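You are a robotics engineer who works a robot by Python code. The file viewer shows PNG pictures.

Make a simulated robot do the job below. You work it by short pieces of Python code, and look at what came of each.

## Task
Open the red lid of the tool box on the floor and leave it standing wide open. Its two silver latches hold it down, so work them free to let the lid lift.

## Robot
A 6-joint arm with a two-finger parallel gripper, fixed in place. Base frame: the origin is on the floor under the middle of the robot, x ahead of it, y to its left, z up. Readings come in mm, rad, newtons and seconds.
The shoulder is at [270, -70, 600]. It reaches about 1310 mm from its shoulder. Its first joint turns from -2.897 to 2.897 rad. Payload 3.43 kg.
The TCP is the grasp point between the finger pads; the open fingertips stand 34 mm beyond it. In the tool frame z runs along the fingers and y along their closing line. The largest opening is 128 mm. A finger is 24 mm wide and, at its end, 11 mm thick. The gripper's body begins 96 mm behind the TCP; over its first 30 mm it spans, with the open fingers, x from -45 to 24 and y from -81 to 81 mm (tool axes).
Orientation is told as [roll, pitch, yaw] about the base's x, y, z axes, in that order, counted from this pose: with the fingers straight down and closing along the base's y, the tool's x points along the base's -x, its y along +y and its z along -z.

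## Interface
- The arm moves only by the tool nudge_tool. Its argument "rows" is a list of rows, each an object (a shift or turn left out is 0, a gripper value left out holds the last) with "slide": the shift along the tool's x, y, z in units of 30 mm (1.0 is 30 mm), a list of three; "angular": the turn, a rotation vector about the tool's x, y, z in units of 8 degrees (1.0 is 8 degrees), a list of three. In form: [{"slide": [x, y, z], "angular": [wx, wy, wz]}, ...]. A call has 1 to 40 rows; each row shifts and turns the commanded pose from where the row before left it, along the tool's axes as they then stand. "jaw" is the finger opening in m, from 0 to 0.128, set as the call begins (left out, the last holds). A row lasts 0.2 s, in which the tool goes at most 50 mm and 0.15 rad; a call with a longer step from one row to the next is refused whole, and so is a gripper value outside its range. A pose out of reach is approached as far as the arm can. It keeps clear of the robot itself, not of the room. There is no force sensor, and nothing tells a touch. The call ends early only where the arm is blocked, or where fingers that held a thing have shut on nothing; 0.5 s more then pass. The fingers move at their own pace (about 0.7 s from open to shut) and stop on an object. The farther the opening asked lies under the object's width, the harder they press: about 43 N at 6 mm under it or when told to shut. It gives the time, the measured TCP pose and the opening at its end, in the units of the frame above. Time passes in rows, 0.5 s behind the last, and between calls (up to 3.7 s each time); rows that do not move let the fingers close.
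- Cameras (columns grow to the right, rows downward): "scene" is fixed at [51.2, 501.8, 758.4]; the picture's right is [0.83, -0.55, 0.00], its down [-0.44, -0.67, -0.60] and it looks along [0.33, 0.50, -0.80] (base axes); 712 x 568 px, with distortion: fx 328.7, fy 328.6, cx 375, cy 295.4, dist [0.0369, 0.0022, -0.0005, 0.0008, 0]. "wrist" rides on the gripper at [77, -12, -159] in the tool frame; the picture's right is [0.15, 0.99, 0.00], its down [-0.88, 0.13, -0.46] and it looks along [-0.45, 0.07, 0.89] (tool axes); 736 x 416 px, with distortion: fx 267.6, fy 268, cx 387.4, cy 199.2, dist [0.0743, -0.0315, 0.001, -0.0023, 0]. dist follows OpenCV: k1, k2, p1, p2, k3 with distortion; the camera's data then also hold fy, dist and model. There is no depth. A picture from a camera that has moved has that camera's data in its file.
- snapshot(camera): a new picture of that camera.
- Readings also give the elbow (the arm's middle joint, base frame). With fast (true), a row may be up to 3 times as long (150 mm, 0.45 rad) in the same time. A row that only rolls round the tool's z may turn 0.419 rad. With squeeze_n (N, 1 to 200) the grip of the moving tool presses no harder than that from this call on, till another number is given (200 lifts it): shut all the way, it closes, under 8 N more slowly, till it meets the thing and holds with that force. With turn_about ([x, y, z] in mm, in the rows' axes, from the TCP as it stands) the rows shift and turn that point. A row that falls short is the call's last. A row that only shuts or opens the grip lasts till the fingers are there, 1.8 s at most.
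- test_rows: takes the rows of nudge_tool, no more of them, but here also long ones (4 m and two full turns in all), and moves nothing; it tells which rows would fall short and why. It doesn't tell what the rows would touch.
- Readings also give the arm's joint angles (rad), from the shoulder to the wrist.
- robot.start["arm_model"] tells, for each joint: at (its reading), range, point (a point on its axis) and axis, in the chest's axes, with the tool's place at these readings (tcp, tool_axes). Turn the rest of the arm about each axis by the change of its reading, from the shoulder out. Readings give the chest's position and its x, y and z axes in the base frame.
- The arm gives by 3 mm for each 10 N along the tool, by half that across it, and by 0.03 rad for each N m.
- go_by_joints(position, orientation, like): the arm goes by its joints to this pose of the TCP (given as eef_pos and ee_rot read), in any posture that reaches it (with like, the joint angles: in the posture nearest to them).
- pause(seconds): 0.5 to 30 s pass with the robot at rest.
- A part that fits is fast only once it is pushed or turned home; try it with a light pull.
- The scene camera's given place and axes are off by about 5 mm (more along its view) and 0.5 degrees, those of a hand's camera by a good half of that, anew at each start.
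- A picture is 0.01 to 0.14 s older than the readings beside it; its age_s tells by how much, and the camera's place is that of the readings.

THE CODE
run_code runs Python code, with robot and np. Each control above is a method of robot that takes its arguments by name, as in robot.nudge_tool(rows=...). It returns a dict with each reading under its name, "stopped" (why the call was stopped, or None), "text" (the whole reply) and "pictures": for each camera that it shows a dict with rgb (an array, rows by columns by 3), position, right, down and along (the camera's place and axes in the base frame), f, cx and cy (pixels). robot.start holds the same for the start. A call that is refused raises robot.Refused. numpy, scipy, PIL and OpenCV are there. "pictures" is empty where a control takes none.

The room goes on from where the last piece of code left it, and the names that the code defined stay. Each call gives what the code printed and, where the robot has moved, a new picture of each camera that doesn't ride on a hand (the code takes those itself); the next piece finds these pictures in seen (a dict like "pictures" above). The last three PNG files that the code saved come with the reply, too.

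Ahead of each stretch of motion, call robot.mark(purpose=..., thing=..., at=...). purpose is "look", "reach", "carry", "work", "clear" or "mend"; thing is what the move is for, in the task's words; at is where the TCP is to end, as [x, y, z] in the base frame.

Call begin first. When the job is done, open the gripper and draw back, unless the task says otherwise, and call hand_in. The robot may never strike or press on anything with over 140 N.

Request:
begin()

```text
The code runs in /workdir/runs/start0.
t: 0.0
eef_pos: [248.2, 640.4, 499.8]
ee_rot: [0.0, 0.0, -0.001]
width: 128.0
joint angles: [-1.602, 0.543, 0.0, 1.813, 0.0, 0.784, 1.602]
elbow: [261.8, 264.9, 1068.9]
chest position: [271.2, 0.9, 597.2]
chest axes: [[1.0, 0.0, -0.0011], [0.0, 1.0, -0.0017], [0.0011, 0.0017, 1.0]]
at 0 s; pictures: scene
```

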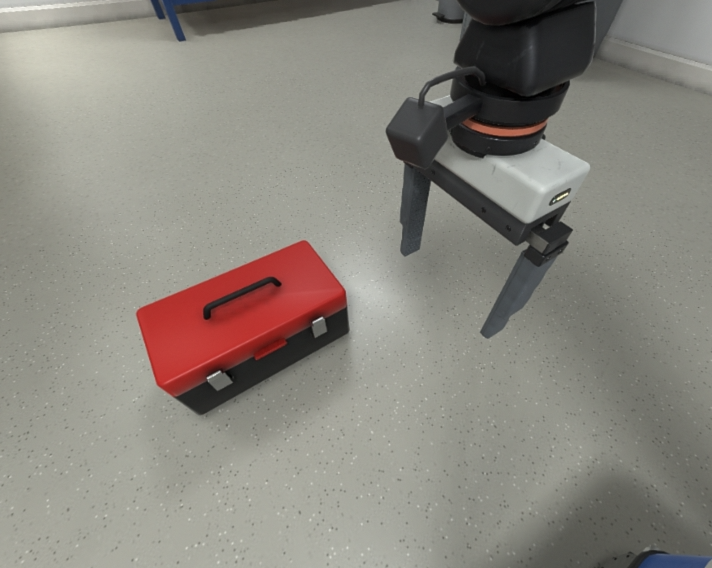

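```python
import numpy as np, cv2
from PIL import Image
print({k:v for k,v in robot.start.items() if k!='pictures'})
s=robot.snapshot(camera='scene'); w=robot.snapshot(camera='wrist')
print(s['text']); print(w['text'])
S0=s['pictures']['scene']; W0=w['pictures']['wrist']
print({k:v for k,v in S0.items() if k!='rgb'}); print({k:v for k,v in W0.items() if k!='rgb'})
Image.fromarray(S0['rgb']).crop((120,220,380,430)).resize((1300,1050),Image.BICUBIC).save('a.png')
Image.fromarray(W0['rgb']).resize((1472,832),Image.BICUBIC).save('b.png')
```

```text
{'stopped': None, 'text': 't: 0.0\neef_pos: [248.2, 640.4, 499.8]\nee_rot: [0.0, 0.0, -0.001]\nwidth: 128.0\njoint angles: [-1.602, 0.543, 0.0, 1.813, 0.0, 0.784, 1.602]\nelbow: [261.8, 264.9, 1068.9]\nchest position: [271.2, 0.9, 597.2]\nchest axes: [[1.0, 0.0, -0.0011], [0.0, 1.0, -0.0017], [0.0011, 0.0017, 1.0]]', 't': 0.0, 'eef_pos': [248.2, 640.4, 499.8], 'ee_rot': [0.0, 0.0, -0.001], 'width': 128.0, 'joint angles': [-1.602, 0.543, 0.0, 1.813, 0.0, 0.784, 1.602], 'elbow': [261.8, 264.9, 1068.9], 'chest position': [271.2, 0.9, 597.2], 'chest axes': [[1.0, 0.0, -0.0011], [0.0, 1.0, -0.0017], [0.0011, 0.0017, 1.0]], 'arm_model': {'at': [-1.60134, 0.5428, 0.0, 1.8141, -0.00017, 0.784, 1.60151], 'range': [[-2.86234, 2.86234], [-1.46608, 2.05949], [0.0, 0.0], [0.03491, 2.56563], [-2.86234, 2.86234], [-2.00713, 2.00713], [-3.00197, 3.00197]], 'point': [[-0.5, -70.8, -163.6], [-0.6, -71.0, 1.4], [-3.5, 17.4, 148.6], [-11.4, 262.1, 468.9], [-15.6, 404.2, 390.4], [-22.5, 638.8, 156.2], [-22.5, 639.0, 86.2]], 'axis': [[0.0011, 0.0017, -1.0], [-0.9995, -0.0306, -0.0011], [0.0, 0.0, 0.0], [-0.9995, -0.0306, -0.0011], [-0.0209, 0.7075, -0.7064], [-0.9995, -0.0307, -0.0013], [0.0012, 0.0025, -1.0]], 'slides': [False, False, False, False,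 False, False, False], 'tcp': [-22.2, 639.4, -94.8], 'tool_axes': [[-1.0, 0.0, -0.0012], [0.0, 1.0, 0.0025], [0.0012, 0.0025, -1.0]]}}
taken
taken
{'position': array([ 51.2, 501.8, 758.4]), 'right': array([ 0.8349, -0.5504,  0.    ]), 'down': array([-0.4393, -0.6662, -0.6026]), 'along': array([ 0.3317,  0.5031, -0.798 ]), 'f': 328.7, 'cx': 375.0, 'cy': 295.4, 'fy': 328.6, 'dist': array([ 0.0369,  0.0022, -0.0005,  0.0008,  0.    ]), 'model': 'radial', 'age_s': 0.032}
{'position': array([171.6, 630. , 658. ]), 'right': array([-1.475e-01,  9.890e-01, -4.000e-04]), 'down': array([0.8805, 0.1315, 0.4556]), 'along': array([ 0.4506,  0.0668, -0.8902]), 'f': 267.6, 'cx': 387.4, 'cy': 199.2, 'fy': 268.0, 'dist': array([ 0.0743, -0.0315,  0.001 , -0.0023,  0.    ]), 'model': 'radial', 'age_s': 0.028}
at 0 s; pictures: a.png, b.png
```

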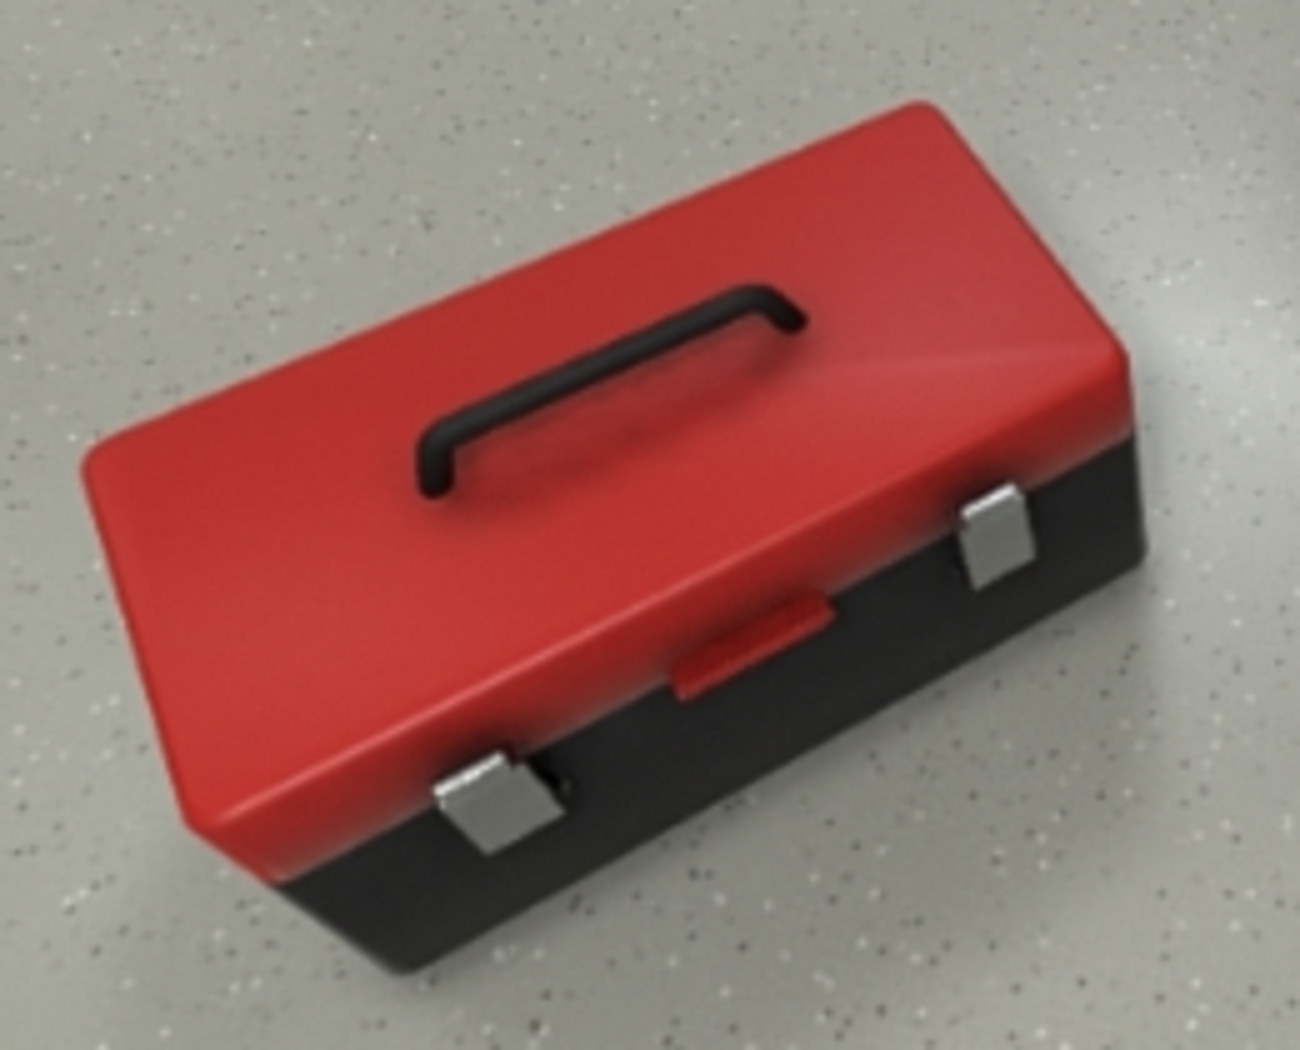

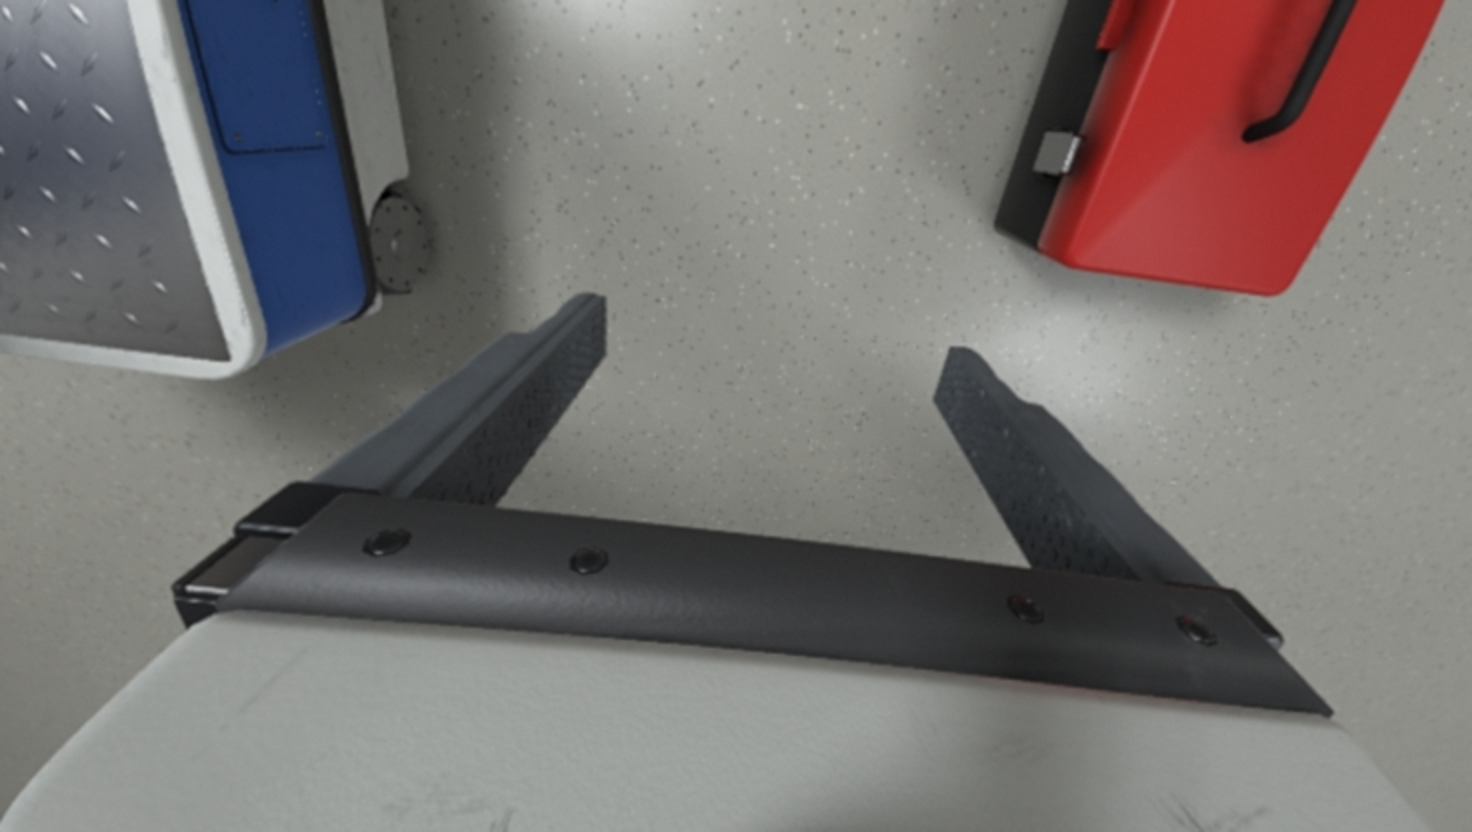

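```python
from scipy.spatial.transform import Rotation as Rot
def ray(P,u,v):
    K=np.array([[P['f'],0,P['cx']],[0,P['fy'],P['cy']],[0,0,1]])
    x,y=cv2.undistortPoints(np.array([[[u,v]]],float),K,np.array(P['dist']))[0,0]
    d=x*P['right']+y*P['down']+P['along']; return np.array(P['position']),d/np.linalg.norm(d)
def onz(P,u,v,z):
    o,d=ray(P,u,v); return o+d*(z-o[2])/d[2]
def tri(*obs):
    A=np.zeros((3,3));b=np.zeros(3);L=[]
    for P,u,v in obs:
        o,d=ray(P,u,v);M=np.eye(3)-np.outer(d,d);A+=M;b+=M@o;L.append((M,o))
    p=np.linalg.solve(A,b);return p.round(1),[round(float(np.linalg.norm(M@(p-o))),1) for M,o in L]
def proj(P,X):
    X=np.atleast_2d(X).astype(float)-P['position']
    c=np.stack([X@P['right'],X@P['down'],X@P['along']],1)
    K=np.array([[P['f'],0,P['cx']],[0,P['fy'],P['cy']],[0,0,1]])
    return cv2.projectPoints(c,np.zeros(3),np.zeros(3),K,np.array(P['dist']))[0][:,0]
def avg(cam,n=6):
    ps=[robot.snapshot(camera=cam)['pictures'][cam] for i in range(n)]
    P=dict(ps[-1]);P['rgb']=np.mean([p['rgb'].astype(float) for p in ps],0);return P
def crop(P,box,k,name,g=1.0):
    im=(255*(np.asarray(P['rgb'],float)/255)**g).clip(0,255).astype(np.uint8)
    Image.fromarray(im).crop(box).resize(((box[2]-box[0])*k,(box[3]-box[1])*k),Image.BICUBIC).save(name)
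S0=avg('scene');W0=avg('wrist')
sa=lambda x,y:(S0,120+x/5-.5,220+y/5-.5)
wb=lambda x,y:(W0,x/2-.5,y/2-.5)
print('floor L',onz(*sa(400,978),0),'floor R',onz(*sa(1148,562),0),onz(*wb(994,227),0))
print(tri(sa(1148,562),wb(994,227)))
print('handle foot R',tri(sa(795,322),wb(1250,133)))
print('latch R top right',tri(sa(1020,487),wb(1068,172)),'top left',tri(sa(962,515),wb(1077,135)))
print('latch R bot right',tri(sa(1036,558),wb(1034,170)),'bot left',tri(sa(978,591),wb(1046,131)))
print('tab R',tri(sa(836,615),wb(1097,48)))
print('lid front R',tri(sa(1122,352),wb(1072,263)),'back R',tri(sa(930,98),wb(1285,296)))
crop(S0,(195,355,250,400),20,'a.png',0.6);crop(S0,(295,305,350,350),20,'b.png',0.6);crop(W0,(495,50,560,105),18,'c.png',0.6)
```

```text
floor L [-147.63034893  915.63768232    0.        ] floor R [2.41610830e+02 9.16100000e+02 1.13686838e-13] [242.79114988 898.94893793   0.        ]
(array([233.2, 883.9,  49.3]), [6.4, 6.4])
handle foot R (array([127.7, 993.3, 194. ]), [6.4, 6.4])
latch R top right (array([171.9, 872.4, 182.6]), [4.7, 4.7]) top left (array([145.2, 866.3, 190.6]), [6.5, 6.5])
latch R bot right (array([173.5, 872.9, 122.5]), [6.3, 6.3]) bot left (array([143. , 868.5, 128.9]), [5.9, 5.9])
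tab R (array([ 85.2, 873.9, 155.9]), [6.3, 6.3])
lid front R (array([235.5, 891. , 208.9]), [6.0, 6.0]) back R (array([ 244.2, 1105.5,  178.5]), [5.8, 5.8])
at 0 s; pictures: a.png, b.png, c.png
```

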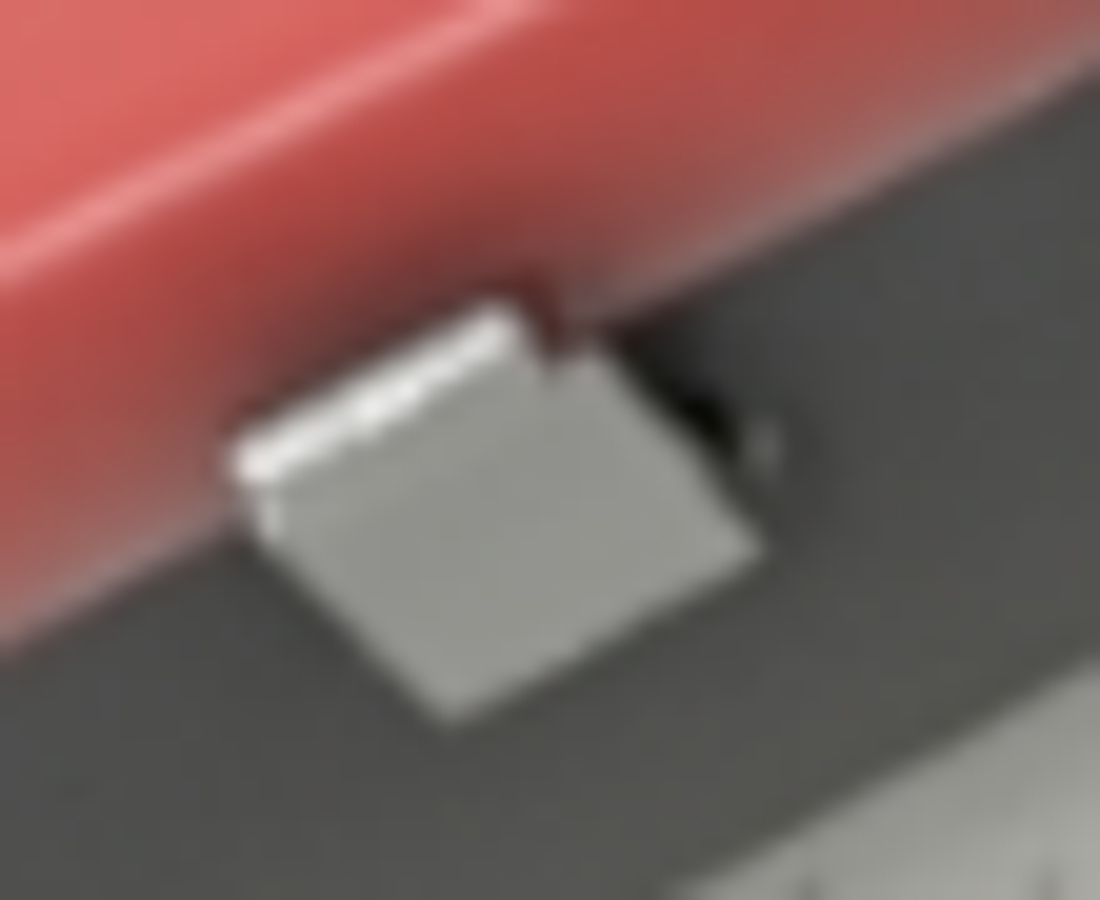

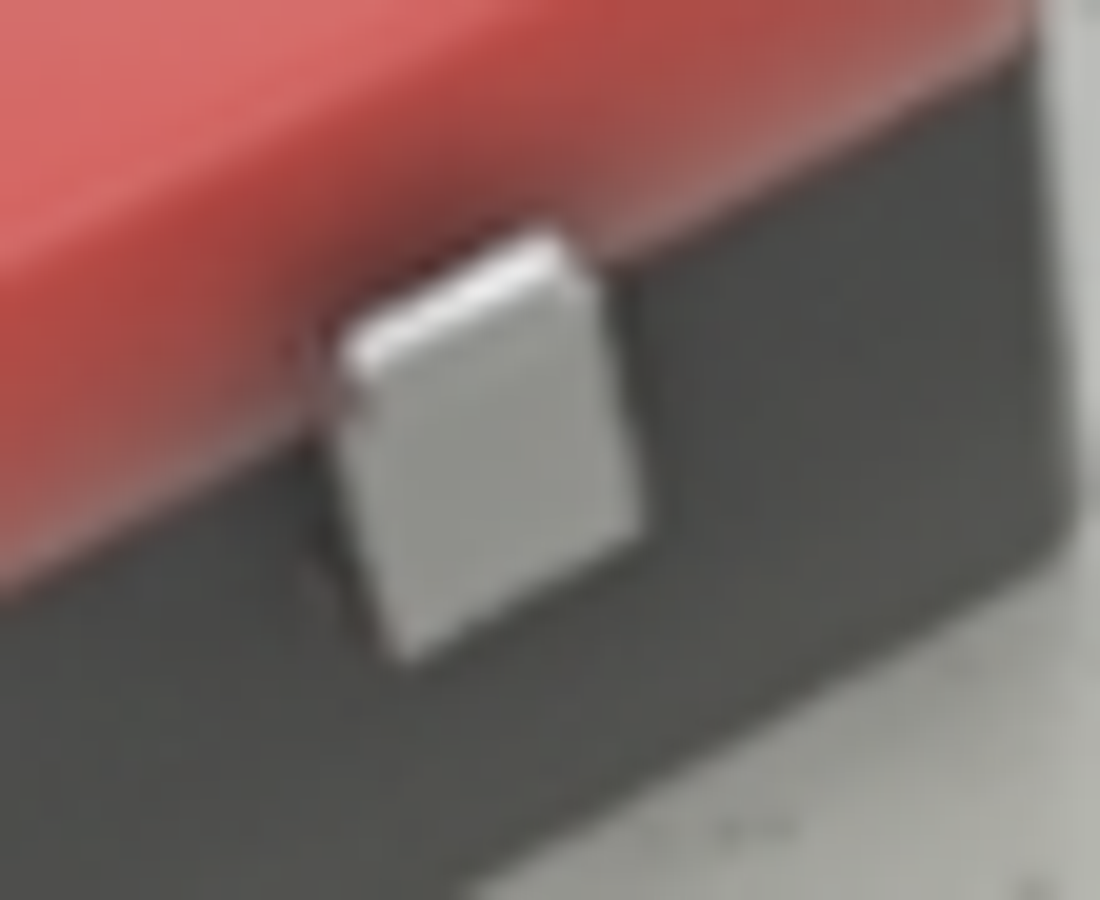

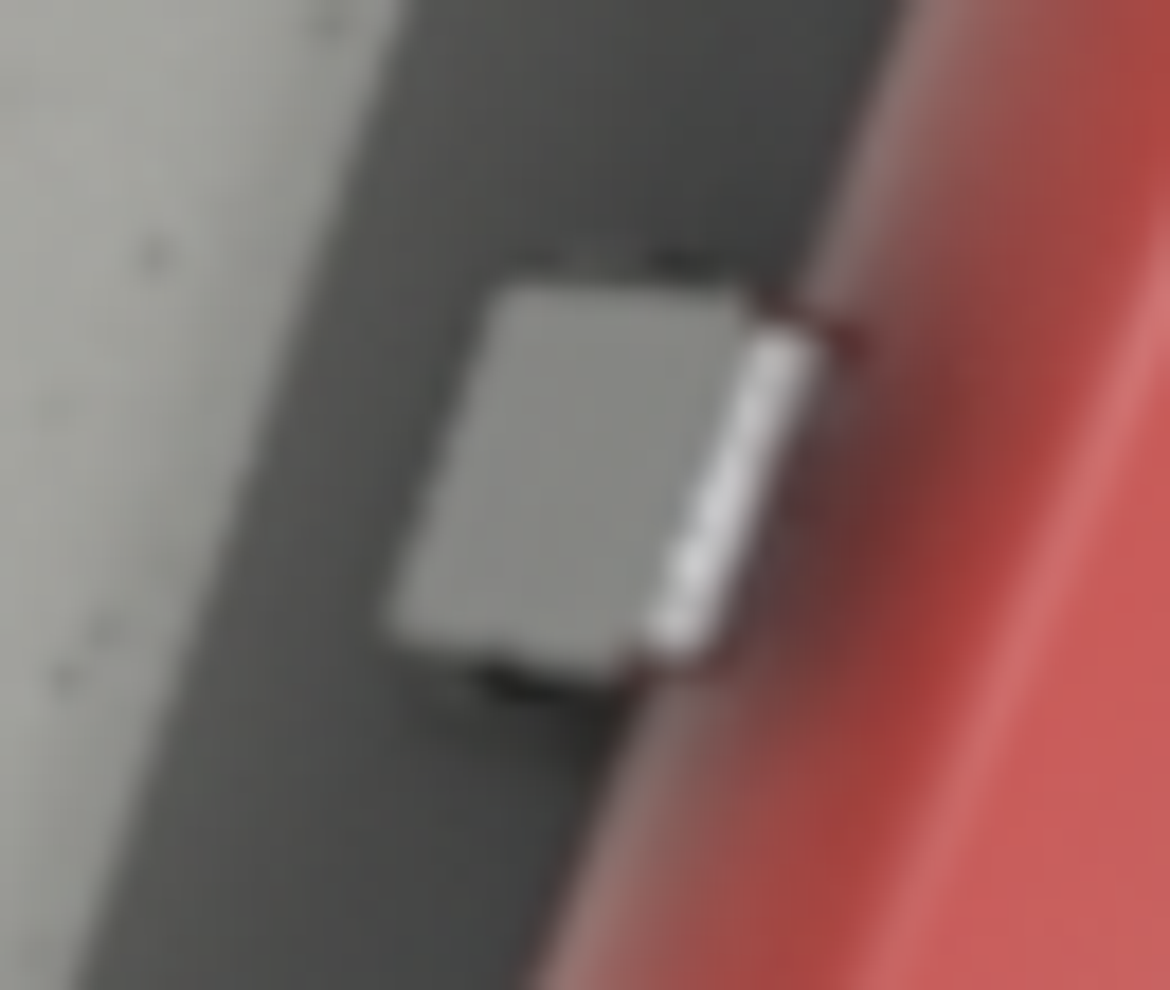

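```python
from scipy.spatial.transform import Slerp
R0=np.diag([-1.,1,-1])
def Rof(e): return Rot.from_euler('xyz',e).as_matrix()@R0
def Rt(a,yaw=0):
    a=np.radians(a);z=np.array([0,np.sin(a),-np.cos(a)]);x=np.array([0,-np.cos(a),-np.sin(a)])
    return Rot.from_euler('z',yaw,degrees=True).as_matrix()@np.stack([x,np.cross(z,x),z],1)
cmd=[np.array(robot.start['eef_pos']),Rof(robot.start['ee_rot'])]
def line(p0,Ra,p1,Rb,n,ease=True):
    sl=Slerp([0,1],Rot.from_matrix([Ra,Rb]));out=[]
    for i in range(1,n+1):
        t=i/n
        if ease:t=0.5*t+0.5*(3*t*t-2*t**3)
        out.append((p0+(np.array(p1)-p0)*t,sl(min(t,1)).as_matrix()))
    return out
def mkrows(poses,start=None):
    p,R=start or cmd;rows=[]
    for q,Q in poses:
        rows.append({'slide':(R.T@(q-p)/30).tolist(),'angular':(Rot.from_matrix(R.T@Q).as_rotvec()/np.radians(8)).tolist()});p,R=q,Q
    return rows
def run(poses,**kw):
    global last
    r=robot.nudge_tool(rows=mkrows(poses),**kw);last=r
    cmd[0],cmd[1]=poses[-1]
    print(r['text']);print('stopped',r['stopped'],'err',(np.array(r['eef_pos'])-cmd[0]).round(1),np.degrees(Rot.from_matrix(Rof(r['ee_rot'])@cmd[1].T).as_rotvec()).round(2))
    return r
P=line(cmd[0],cmd[1],[160,820,228],Rt(35),16)
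print(robot.test_rows(rows=mkrows(P))['text'])
robot.mark(purpose='reach',thing='right silver latch',at=[160,820,228])
r=run(P,jaw=0.06)
W1=avg('wrist');S1=avg('scene');r1=r
crop(W1,(0,0,736,416),2,'a.png',0.8)
```

```text
every row is in reach
t: 4.4
eef_pos: [159.2, 820.3, 228.7]
ee_rot: [0.003, -0.61, 1.57]
width: 60.1
joint angles: [-1.717, 1.016, 0.0, 1.7, -2.716, 0.197, 2.843]
elbow: [197.1, 435.2, 864.4]
joints allow a turn about the tool's z of: [0.175, -5.76]
chest position: [271.1, 1.3, 597.2]
chest axes: [[1.0, 0.0, -0.0009], [0.0, 1.0, -0.0024], [0.0009, 0.0024, 1.0]]
stopped None err [-0.8  0.3  0.7] [-0.05  0.14  0.05]
at 4 s; pictures: scene, a.png
```

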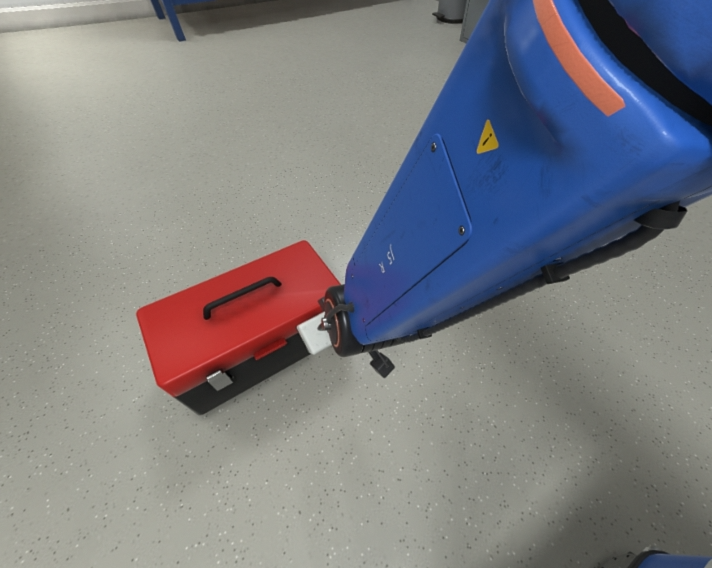

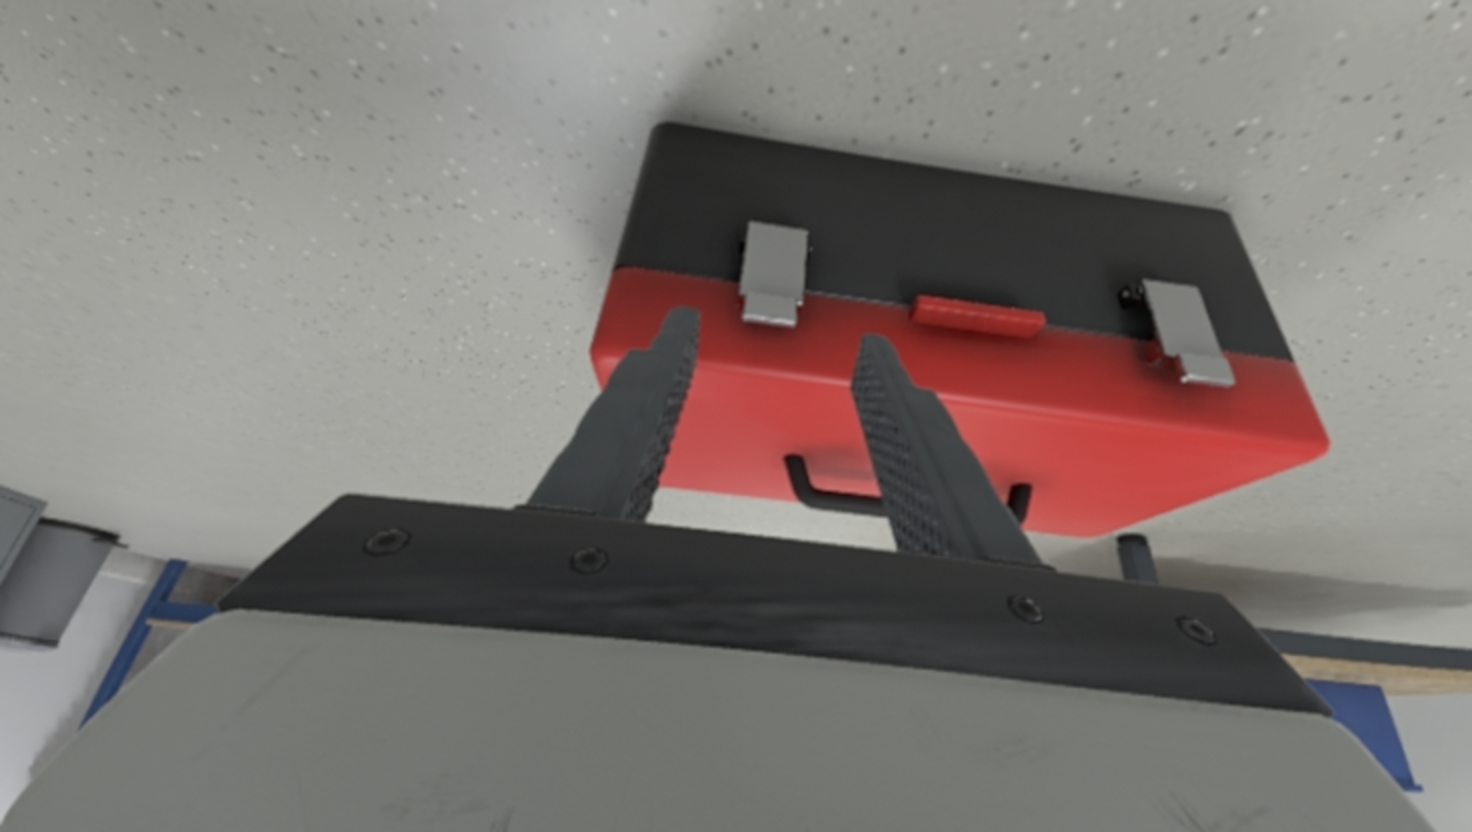

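```python
def cropr(P,box,k,name,g=1.0):
    crop(P,box,k,name,g)
crop(W1,(550,130,630,205),14,'a.png',0.6);crop(W1,(355,100,425,175),14,'b.png',0.6);crop(W1,(445,135,535,180),14,'c.png',0.7)
print({k:v for k,v in W1.items() if k!='rgb'})
```

```text
{'position': array([173. , 664.8, 314.5]), 'right': array([-0.9892, -0.1221, -0.0809]), 'down': array([-0.1288,  0.4619,  0.8775]), 'along': array([-0.0698,  0.8785, -0.4726]), 'f': 267.6, 'cx': 387.4, 'cy': 199.2, 'fy': 268.0, 'dist': array([ 0.0743, -0.0315,  0.001 , -0.0023,  0.    ]), 'model': 'radial', 'age_s': 0.028}
at 4 s; pictures: a.png, b.png, c.png
```

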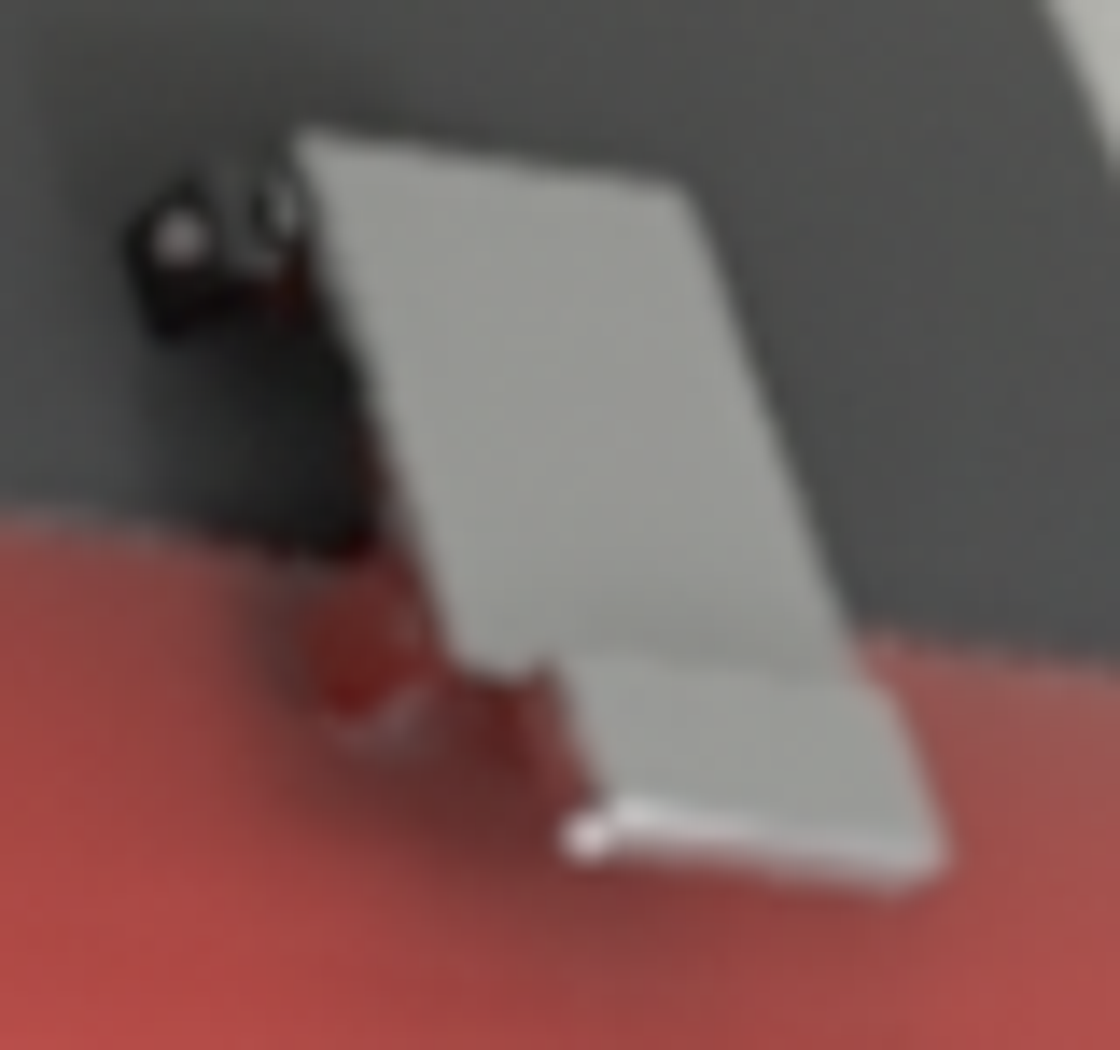

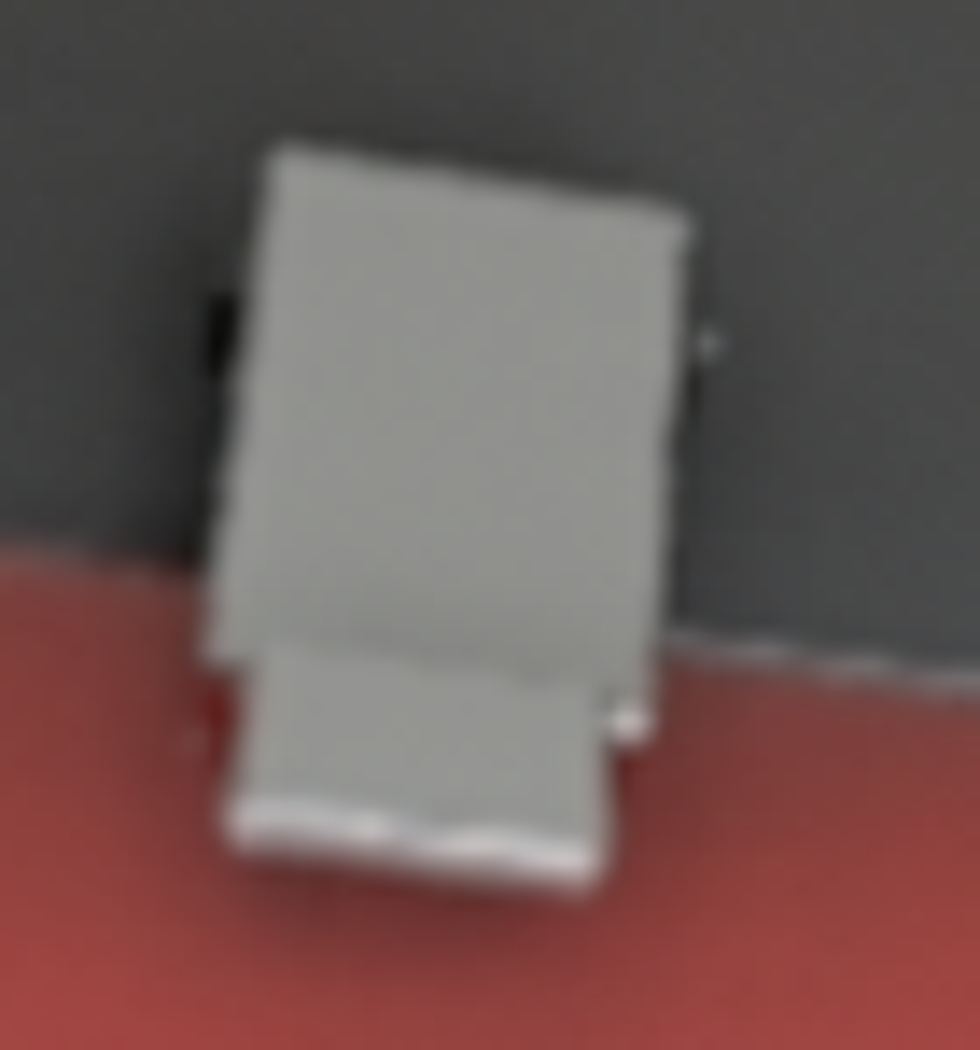

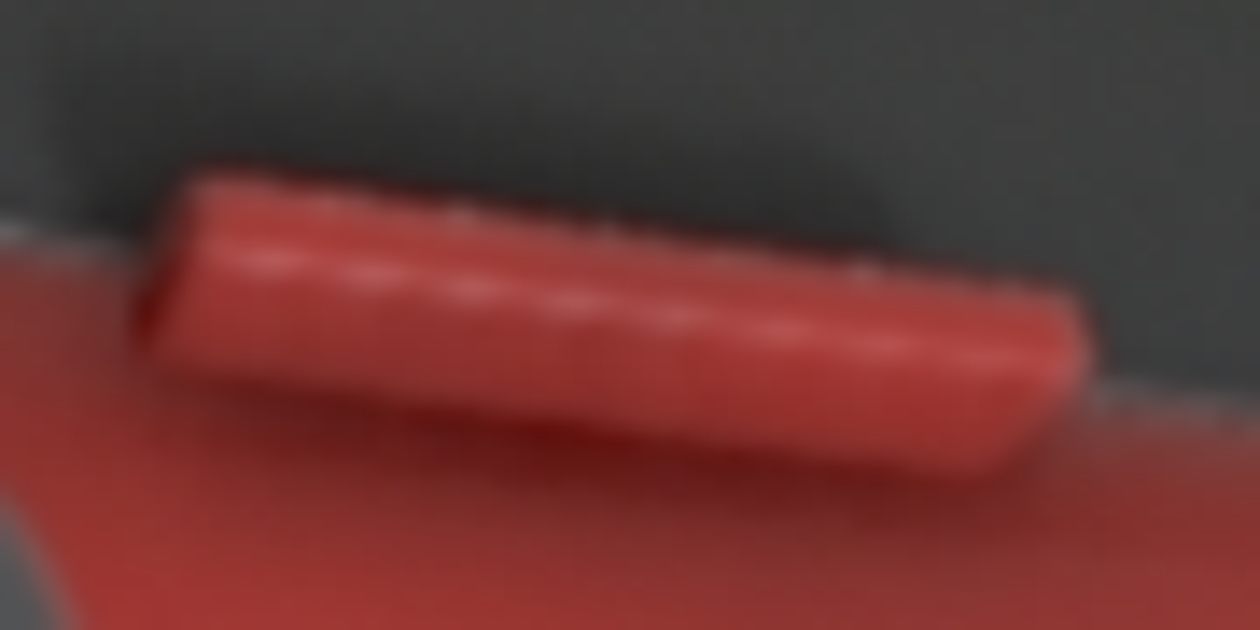

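```python
def rect(P,x0,x1,y0,y1,res=2.0):
    xs=np.arange(x0,x1,res);ys=np.arange(y0,y1,res);X,Y=np.meshgrid(xs,ys)
    pts=np.stack([X.ravel(),Y.ravel(),0*X.ravel()],1)
    D=pts-P['position'];z=D@P['along'];a=D@P['right']/z;b=D@P['down']/z
    uv=proj(P,pts);uv[(z<50)|(a*a+b*b>2.2)]=-100
    g=np.asarray(P['rgb'],np.float32).mean(2)
    return cv2.remap(g,uv[:,0].reshape(X.shape).astype(np.float32),uv[:,1].reshape(X.shape).astype(np.float32),cv2.INTER_CUBIC)
ext=(-400,900,400,1400)
def hp(I): return np.clip(cv2.GaussianBlur(I,(0,0),1.0)-cv2.GaussianBlur(I,(0,0),3),-12,12)
def match(A,B,thr=0.55):
    Ia,Ib=rect(A,*ext),rect(B,*ext);a,b=hp(Ia),hp(Ib);out=[];h=20;s=16
    for i in range(h+s,a.shape[0]-h-s,25):
        for j in range(h+s,a.shape[1]-h-s,25):
            if Ia[i-h:i+h+1,j-h:j+h+1].min()<40 or Ib[i-h:i+h+1,j-h:j+h+1].min()<40: continue
            if Ia[i-h:i+h+1,j-h:j+h+1].std()>14: continue
            m=cv2.matchTemplate(b[i-h-s:i+h+s+1,j-h-s:j+h+s+1],a[i-h:i+h+1,j-h:j+h+1],cv2.TM_CCOEFF_NORMED)
            _,mx,_,(u,v)=cv2.minMaxLoc(m)
            if mx<thr or u in(0,2*s) or v in (0,2*s):continue
            du=.5*(m[v,u-1]-m[v,u+1])/(m[v,u-1]-2*mx+m[v,u+1]);dv=.5*(m[v-1,u]-m[v+1,u])/(m[v-1,u]-2*mx+m[v+1,u])
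            pa=np.array([ext[0]+2*j,ext[2]+2*i,0.]);pb=pa+[2*(u+du-s),2*(v+dv-s),0]
            out.append((proj(A,pa)[0],proj(B,pb)[0],pa,pb-pa,mx))
    return out
V={'S0':S0,'W0':W0,'W1':W1}
M={}
for a,b in [('S0','W0'),('S0','W1'),('W0','W1')]:
    M[a,b]=match(V[a],V[b]);print(a,b,len(M[a,b]))
    for m in M[a,b][::max(1,len(M[a,b])//8)]:print('  ',m[2],m[3].round(1),round(m[4],2))
```

```text
S0 W0 106
   [172. 472.   0.] [ -0.6 -18.5   0. ] 0.92
   [522. 522.   0.] [  2.8 -22.    0. ] 0.9
   [622. 572.   0.] [  4.1 -22.6   0. ] 0.89
   [672. 622.   0.] [  4.7 -22.8   0. ] 0.82
   [272. 722.   0.] [  1.7 -18.6   0. ] 0.94
   [522. 772.   0.] [  3.4 -21.1   0. ] 0.58
   [372. 872.   0.] [  2.8 -19.8   0. ] 0.59
   [ 372. 1122.    0.] [  4.1 -21.8   0. ] 0.93
   [ 472. 1322.    0.] [  4.8 -25.9   0. ] 0.84
S0 W1 29
   [322. 922.   0.] [  4.5 -20.5   0. ] 0.82
   [472. 972.   0.] [  5.1 -22.2   0. ] 0.88
   [ 372. 1022.    0.] [  5.2 -22.1   0. ] 0.91
   [ 372. 1072.    0.] [  5.9 -22.6   0. ] 0.93
   [ 372. 1122.    0.] [  5.9 -23.3   0. ] 0.88
   [ 422. 1172.    0.] [  6.4 -24.5   0. ] 0.86
   [ 422. 1222.    0.] [  6.7 -25.7   0. ] 0.82
   [ 422. 1272.    0.] [  7.2 -26.    0. ] 0.77
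   [ 572. 1272.    0.] [  6.2 -27.8   0. ] 0.7
   [ 572. 1322.    0.] [  6.6 -28.6   0. ] 0.64
W0 W1 15
   [322. 922.   0.] [ 1.7 -0.9  0. ] 0.84
   [ 372. 1022.    0.] [ 1.7 -1.2  0. ] 0.93
   [ 372. 1072.    0.] [ 1.6 -1.5  0. ] 0.94
   [ 372. 1122.    0.] [ 2.5 -2.   0. ] 0.72
   [ 422. 1122.    0.] [ 1.9 -1.7  0. ] 0.95
   [ 422. 1172.    0.] [ 2.2 -1.9  0. ] 0.9
   [ 472. 1172.    0.] [ 2.  -1.8  0. ] 0.87
   [ 422. 1222.    0.] [ 2.4 -2.2  0. ] 0.86
   [ 472. 1222.    0.] [ 2.3 -2.2  0. ] 0.87
   [ 422. 1272.    0.] [ 2.5 -1.8  0. ] 0.73
   [ 472. 1272.    0.] [ 2.3 -1.9  0. ] 0.76
   [ 522. 1272.    0.] [ 2.5 -2.5  0. ] 0.8
   [ 472. 1322.    0.] [ 2.1 -1.6  0. ] 0.67
   [ 522. 1322.    0.] [ 2.5 -2.6  0. ] 0.78
   [ 572. 1322.    0.] [ 2.4 -2.3  0. ] 0.8
at 4 s; pictures: none, as the robot has not moved
```

```python
from scipy.optimize import least_squares
def adj(P,d):
    A=np.stack([P['right'],P['down'],P['along']],1);Q=dict(P)
    Q['position']=P['position']+A@d[:3];B=A@Rot.from_rotvec(np.radians(d[3:])).as_matrix()
    Q['right'],Q['down'],Q['along']=B.T;return Q
def onzv(P,uv):
    K=np.array([[P['f'],0,P['cx']],[0,P['fy'],P['cy']],[0,0,1]])
    n=cv2.undistortPoints(np.array(uv,float)[:,None],K,P['dist'])[:,0]
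    d=n[:,:1]*P['right']+n[:,1:]*P['down']+P['along'];return P['position']-d*P['position'][2]/d[:,2:]
def c(box,k,x,y):return (box[0]+x/k-.5,box[1]+y/k-.5)
sL=lambda x,y:('S0',*c((195,355),20,x,y));sR=lambda x,y:('S0',*c((295,305),20,x,y));w0=lambda x,y:('W0',*c((495,50),18,x,y))
wL=lambda x,y:('W1',*c((550,130),14,x,y));wR=lambda x,y:('W1',*c((355,100),14,x,y));wT=lambda x,y:('W1',*c((445,135),14,x,y))
s5=lambda x,y:('S0',*c((120,220),5,x,y));w02=lambda x,y:('W0',*c((0,0),2,x,y));w12=lambda x,y:('W1',*c((0,0),2,x,y))
pts={'R bot +x':[sR(650,535),w0(380,635),wR(270,140)],'R bot -x':[sR(400,672),w0(498,283),wR(692,213)],
'R top +x':[sR(560,245),w0(672,655),wR(222,820)],'R top -x':[sR(348,355),w0(795,325),wR(607,870)],
'R sh +x':[w0(625,682),wR(203,660)],'R sh -x':[w0(750,292),wR(652,725)],
'L bot +x':[sL(768,548),wL(293,128)],'L bot -x':[sL(448,730),wL(685,185)],
'L top +x':[sL(515,318),wL(590,822)],'L top -x':[sL(235,470),wL(935,875)],'L sh +x':[sL(595,342),wL(460,670)],
'L pin':[sL(765,440),wL(180,238)],'R pin':[w0(600,258),wR(708,342)],
'tab +x bot':[s5(836,617),w02(1096,48),wT(190,168)],'tab -x bot':[s5(682,702),wT(1075,292)],
'tab -x root':[s5(668,668),wT(985,478)],'tab +x root':[s5(818,590),wT(150,358)],
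'foot R':[s5(795,320),w02(1251,133),w12(793,459)],'foot L':[s5(435,485),w12(1022,488)]}
def views(x): return {k:adj(P,x[:6] if k[0]=='S' else x[6:12]) for k,P in V.items()}
def res(x):
    U=views(x);o=[x[:3]/6,x[3:6]/.5,x[6:9]/3,x[9:12]/.3]
    for (a,b),ms in M.items():
        if not ms: continue
        o.append(((proj(U[b],onzv(U[a],[m[0] for m in ms]))-[m[1] for m in ms])/.3).ravel())
    for i,k in enumerate(list(pts)[:10]):
        for n,u,v in pts[k]:o.append((proj(U[n],x[12+3*i:15+3*i])[0]-[u,v])/.5)
    return np.concatenate(o)
x0=np.concatenate([np.zeros(12)]+[tri(*[(V[n],u,v) for n,u,v in pts[k]])[0] for k in list(pts)[:10]])
sol=least_squares(res,x0,loss='soft_l1');cal=sol.x[:12];print(cal.round(2),np.sqrt(np.mean(sol.fun**2)))
U=views(cal)
for k in pts:print(k,tri(*[(U[n],u,v) for n,u,v in pts[k]]))
def ony(P,u,v,y):
    o,d=ray(P,u,v); return (o+d*(y-o[1])/d[1]).round(1)
for o in [s5(500,921),s5(1100,588),w12(700,127),w12(1200,207),w02(1030,105)]:print('floor edge',onz(U[o[0]],*o[1:],0).round(1))
```

```text
[  3.41   3.52 -13.08  -0.29   0.79   0.15  -2.56   2.73  -2.46  -0.14
   0.16   0.11] 0.4041390163110307
R bot +x (array([181.1, 879.4,  95.2]), [0.6, 0.4, 0.3])
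R bot -x (array([147.9, 877.9,  97.5]), [0.5, 0.4, 0.3])
R top +x (array([178. , 878.4, 160.7]), [0.3, 0.5, 0.2])
R top -x (array([151. , 877.7, 161.5]), [0.8, 0.3, 0.6])
R sh +x (array([181.1, 883.5, 143.1]), [0.4, 0.4])
R sh -x (array([147.9, 880.3, 145.8]), [0.1, 0.1])
L bot +x (array([-42.7, 879.3,  96.8]), [0.2, 0.2])
L bot -x (array([-76.2, 879.4,  96.3]), [0.3, 0.3])
L top +x (array([-45.9, 876.7, 163. ]), [0.6, 0.6])
L top -x (array([-72.4, 876.8, 162.9]), [0.0, 0.0])
L sh +x (array([-42.4, 879.2, 148.8]), [0.3, 0.3])
L pin (array([-38.3, 887.8, 102. ]), [0.4, 0.4])
R pin (array([145. , 884.5, 104.3]), [0.1, 0.1])
tab +x bot (array([ 87. , 882.1, 128.1]), [0.8, 0.4, 0.5])
tab -x bot (array([ 17.4, 881.6, 128.1]), [0.1, 0.1])
tab -x root (array([ 18.8, 893.9, 137.2]), [0.0, 0.0])
tab +x root (array([ 86.1, 893.6, 136.9]), [0.1, 0.1])
foot R (array([132.6, 997.8, 183.4]), [0.8, 0.8, 0.3])
foot L (array([-26.9, 998.5, 183.1]), [0.1, 0.1])
floor edge [-98.7 901.9   0. ]
floor edge [218.7 899.6   0. ]
floor edge [220.5 900.2   0. ]
floor edge [-125.   901.6    0. ]
floor edge [122.4 895.9   0. ]
at 4 s; pictures: none, as the robot has not moved
```

```python
am=robot.start['arm_model'];Cp=np.array(robot.start['chest position']);CA=np.array(robot.start['chest axes']).T
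def fk(q):
    p=np.array(am['tcp'],float);R=np.array(am['tool_axes']).T
    for i in range(6,-1,-1):
        ax=np.array(am['axis'][i])
        if not ax.any():continue
        Q=Rot.from_rotvec(ax/np.linalg.norm(ax)*(q[i]-am['at'][i])).as_matrix();o=np.array(am['point'][i]);p=o+Q@(p-o);R=Q@R
    return Cp+CA@p,CA@R
idx=[0,1,3,4,5,6]
def ik(p,R,q0):
    def f(x):
        q=np.zeros(7);q[idx]=x;a,B=fk(q);return np.r_[a-p,300*Rot.from_matrix(B@R.T).as_rotvec()]
    s=least_squares(f,np.array(q0)[idx]);q=np.zeros(7);q[idx]=s.x;return q,np.abs(s.fun).max()
qn=np.array(last['joint angles']);print(fk(qn)[0])
def tipPose(tip,a):R=Rt(a);return np.array(tip,float)-34*R[:,2],R
pg=tipPose([164.5,885-28,156+28],45);q1,e=ik(*pg,[-1.7,1,0,1.7,.3,-.3,-.2]);print(pg[0],q1.round(3),e)
for t in np.linspace(0,1,11):
    p,R=fk(qn+(q1-qn)*t);print((p+34*R[:,2]).round(0))
for tip,a in [([164.5,885,156],45),([164.5,835,100],70),([-59.5,885,156],45),([-59.5,835,100],70),([52,890,130],70),([52,950,290],70),([52,1100,350],70),([52,1170,340],70),([52,1170,340],55)]:
    q,e=ik(*tipPose(tip,a),q1);print(tip,a,q.round(2),round(e,2))
def overlay(P,segs,box,k,name,g=.8):
    crop(P,box,k,name,g);im=np.array(Image.open(name))
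    for s in segs:
        uv=(proj(P,np.array(s))+.5-box[:2])*k
        cv2.polylines(im,[uv.round().astype(np.int32)],False,(0,255,0),1,cv2.LINE_AA)
    Image.fromarray(im).save(name)
def fing(r):
    p=np.array(r['eef_pos']);R=Rof(r['ee_rot']);w=r['width']/2;o=[]
    for s in(-1,1):
        o.append([p+R@np.array(v) for v in [(12,s*w,0),(12,s*w,34),(12,s*(w+11),34),(-12,s*(w+11),34),(-12,s*w,34),(12,s*w,34),(-12,s*w,34),(-12,s*w,0)]])
    return o
overlay(U['W1'],fing(r1),(300,130,500,250),7,'a.png');overlay(W1,fing(r1),(300,130,500,250),7,'b.png');overlay(U['S0'],fing(robot.start),(380,200,560,350),7,'c.png')
```

```text
[160.26942589 818.0456014  230.80126636]
[164.5        832.95836944 208.04163056] [-1.716  1.08   0.     1.717  0.239 -0.446 -0.114] 3.325340003357269e-12
[160. 838. 203.]
[165. 815. 185.]
[160. 794. 169.]
[147. 780. 159.]
[129. 773. 153.]
[113. 776. 153.]
[101. 788. 157.]
[ 99. 806. 164.]
[108. 827. 172.]
[131. 846. 179.]
[165. 857. 184.]
[164.5, 885, 156] 45 [-1.71  1.14  0.    1.62  0.25 -0.41 -0.13] 0.0
[164.5, 835, 100] 70 [-1.74  1.35  0.    1.72  0.17 -1.15 -0.01] 0.0
[-59.5, 885, 156] 45 [-1.98  1.2   0.    1.44  0.89 -0.37 -0.55] 0.0
[-59.5, 835, 100] 70 [-2.05  1.38  0.    1.55  0.53 -1.03 -0.11] 0.0
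[52, 890, 130] 70 [-1.88  1.33  0.    1.57  0.34 -0.99 -0.09] 0.0
[52, 950, 290] 70 [-1.85  1.12  0.    1.58  0.37 -0.8  -0.17] 0.0
[52, 1100, 350] 70 [-1.81  1.21  0.    1.15  0.5  -0.48 -0.37] 0.0
[52, 1170, 340] 70 [-1.79  1.36  0.    0.81  0.72 -0.32 -0.62] 0.0
[52, 1170, 340] 55 [-1.78  1.37  0.    0.64  2.37 -0.25 -2.26] 0.0
at 4 s; pictures: a.png, b.png, c.png
```

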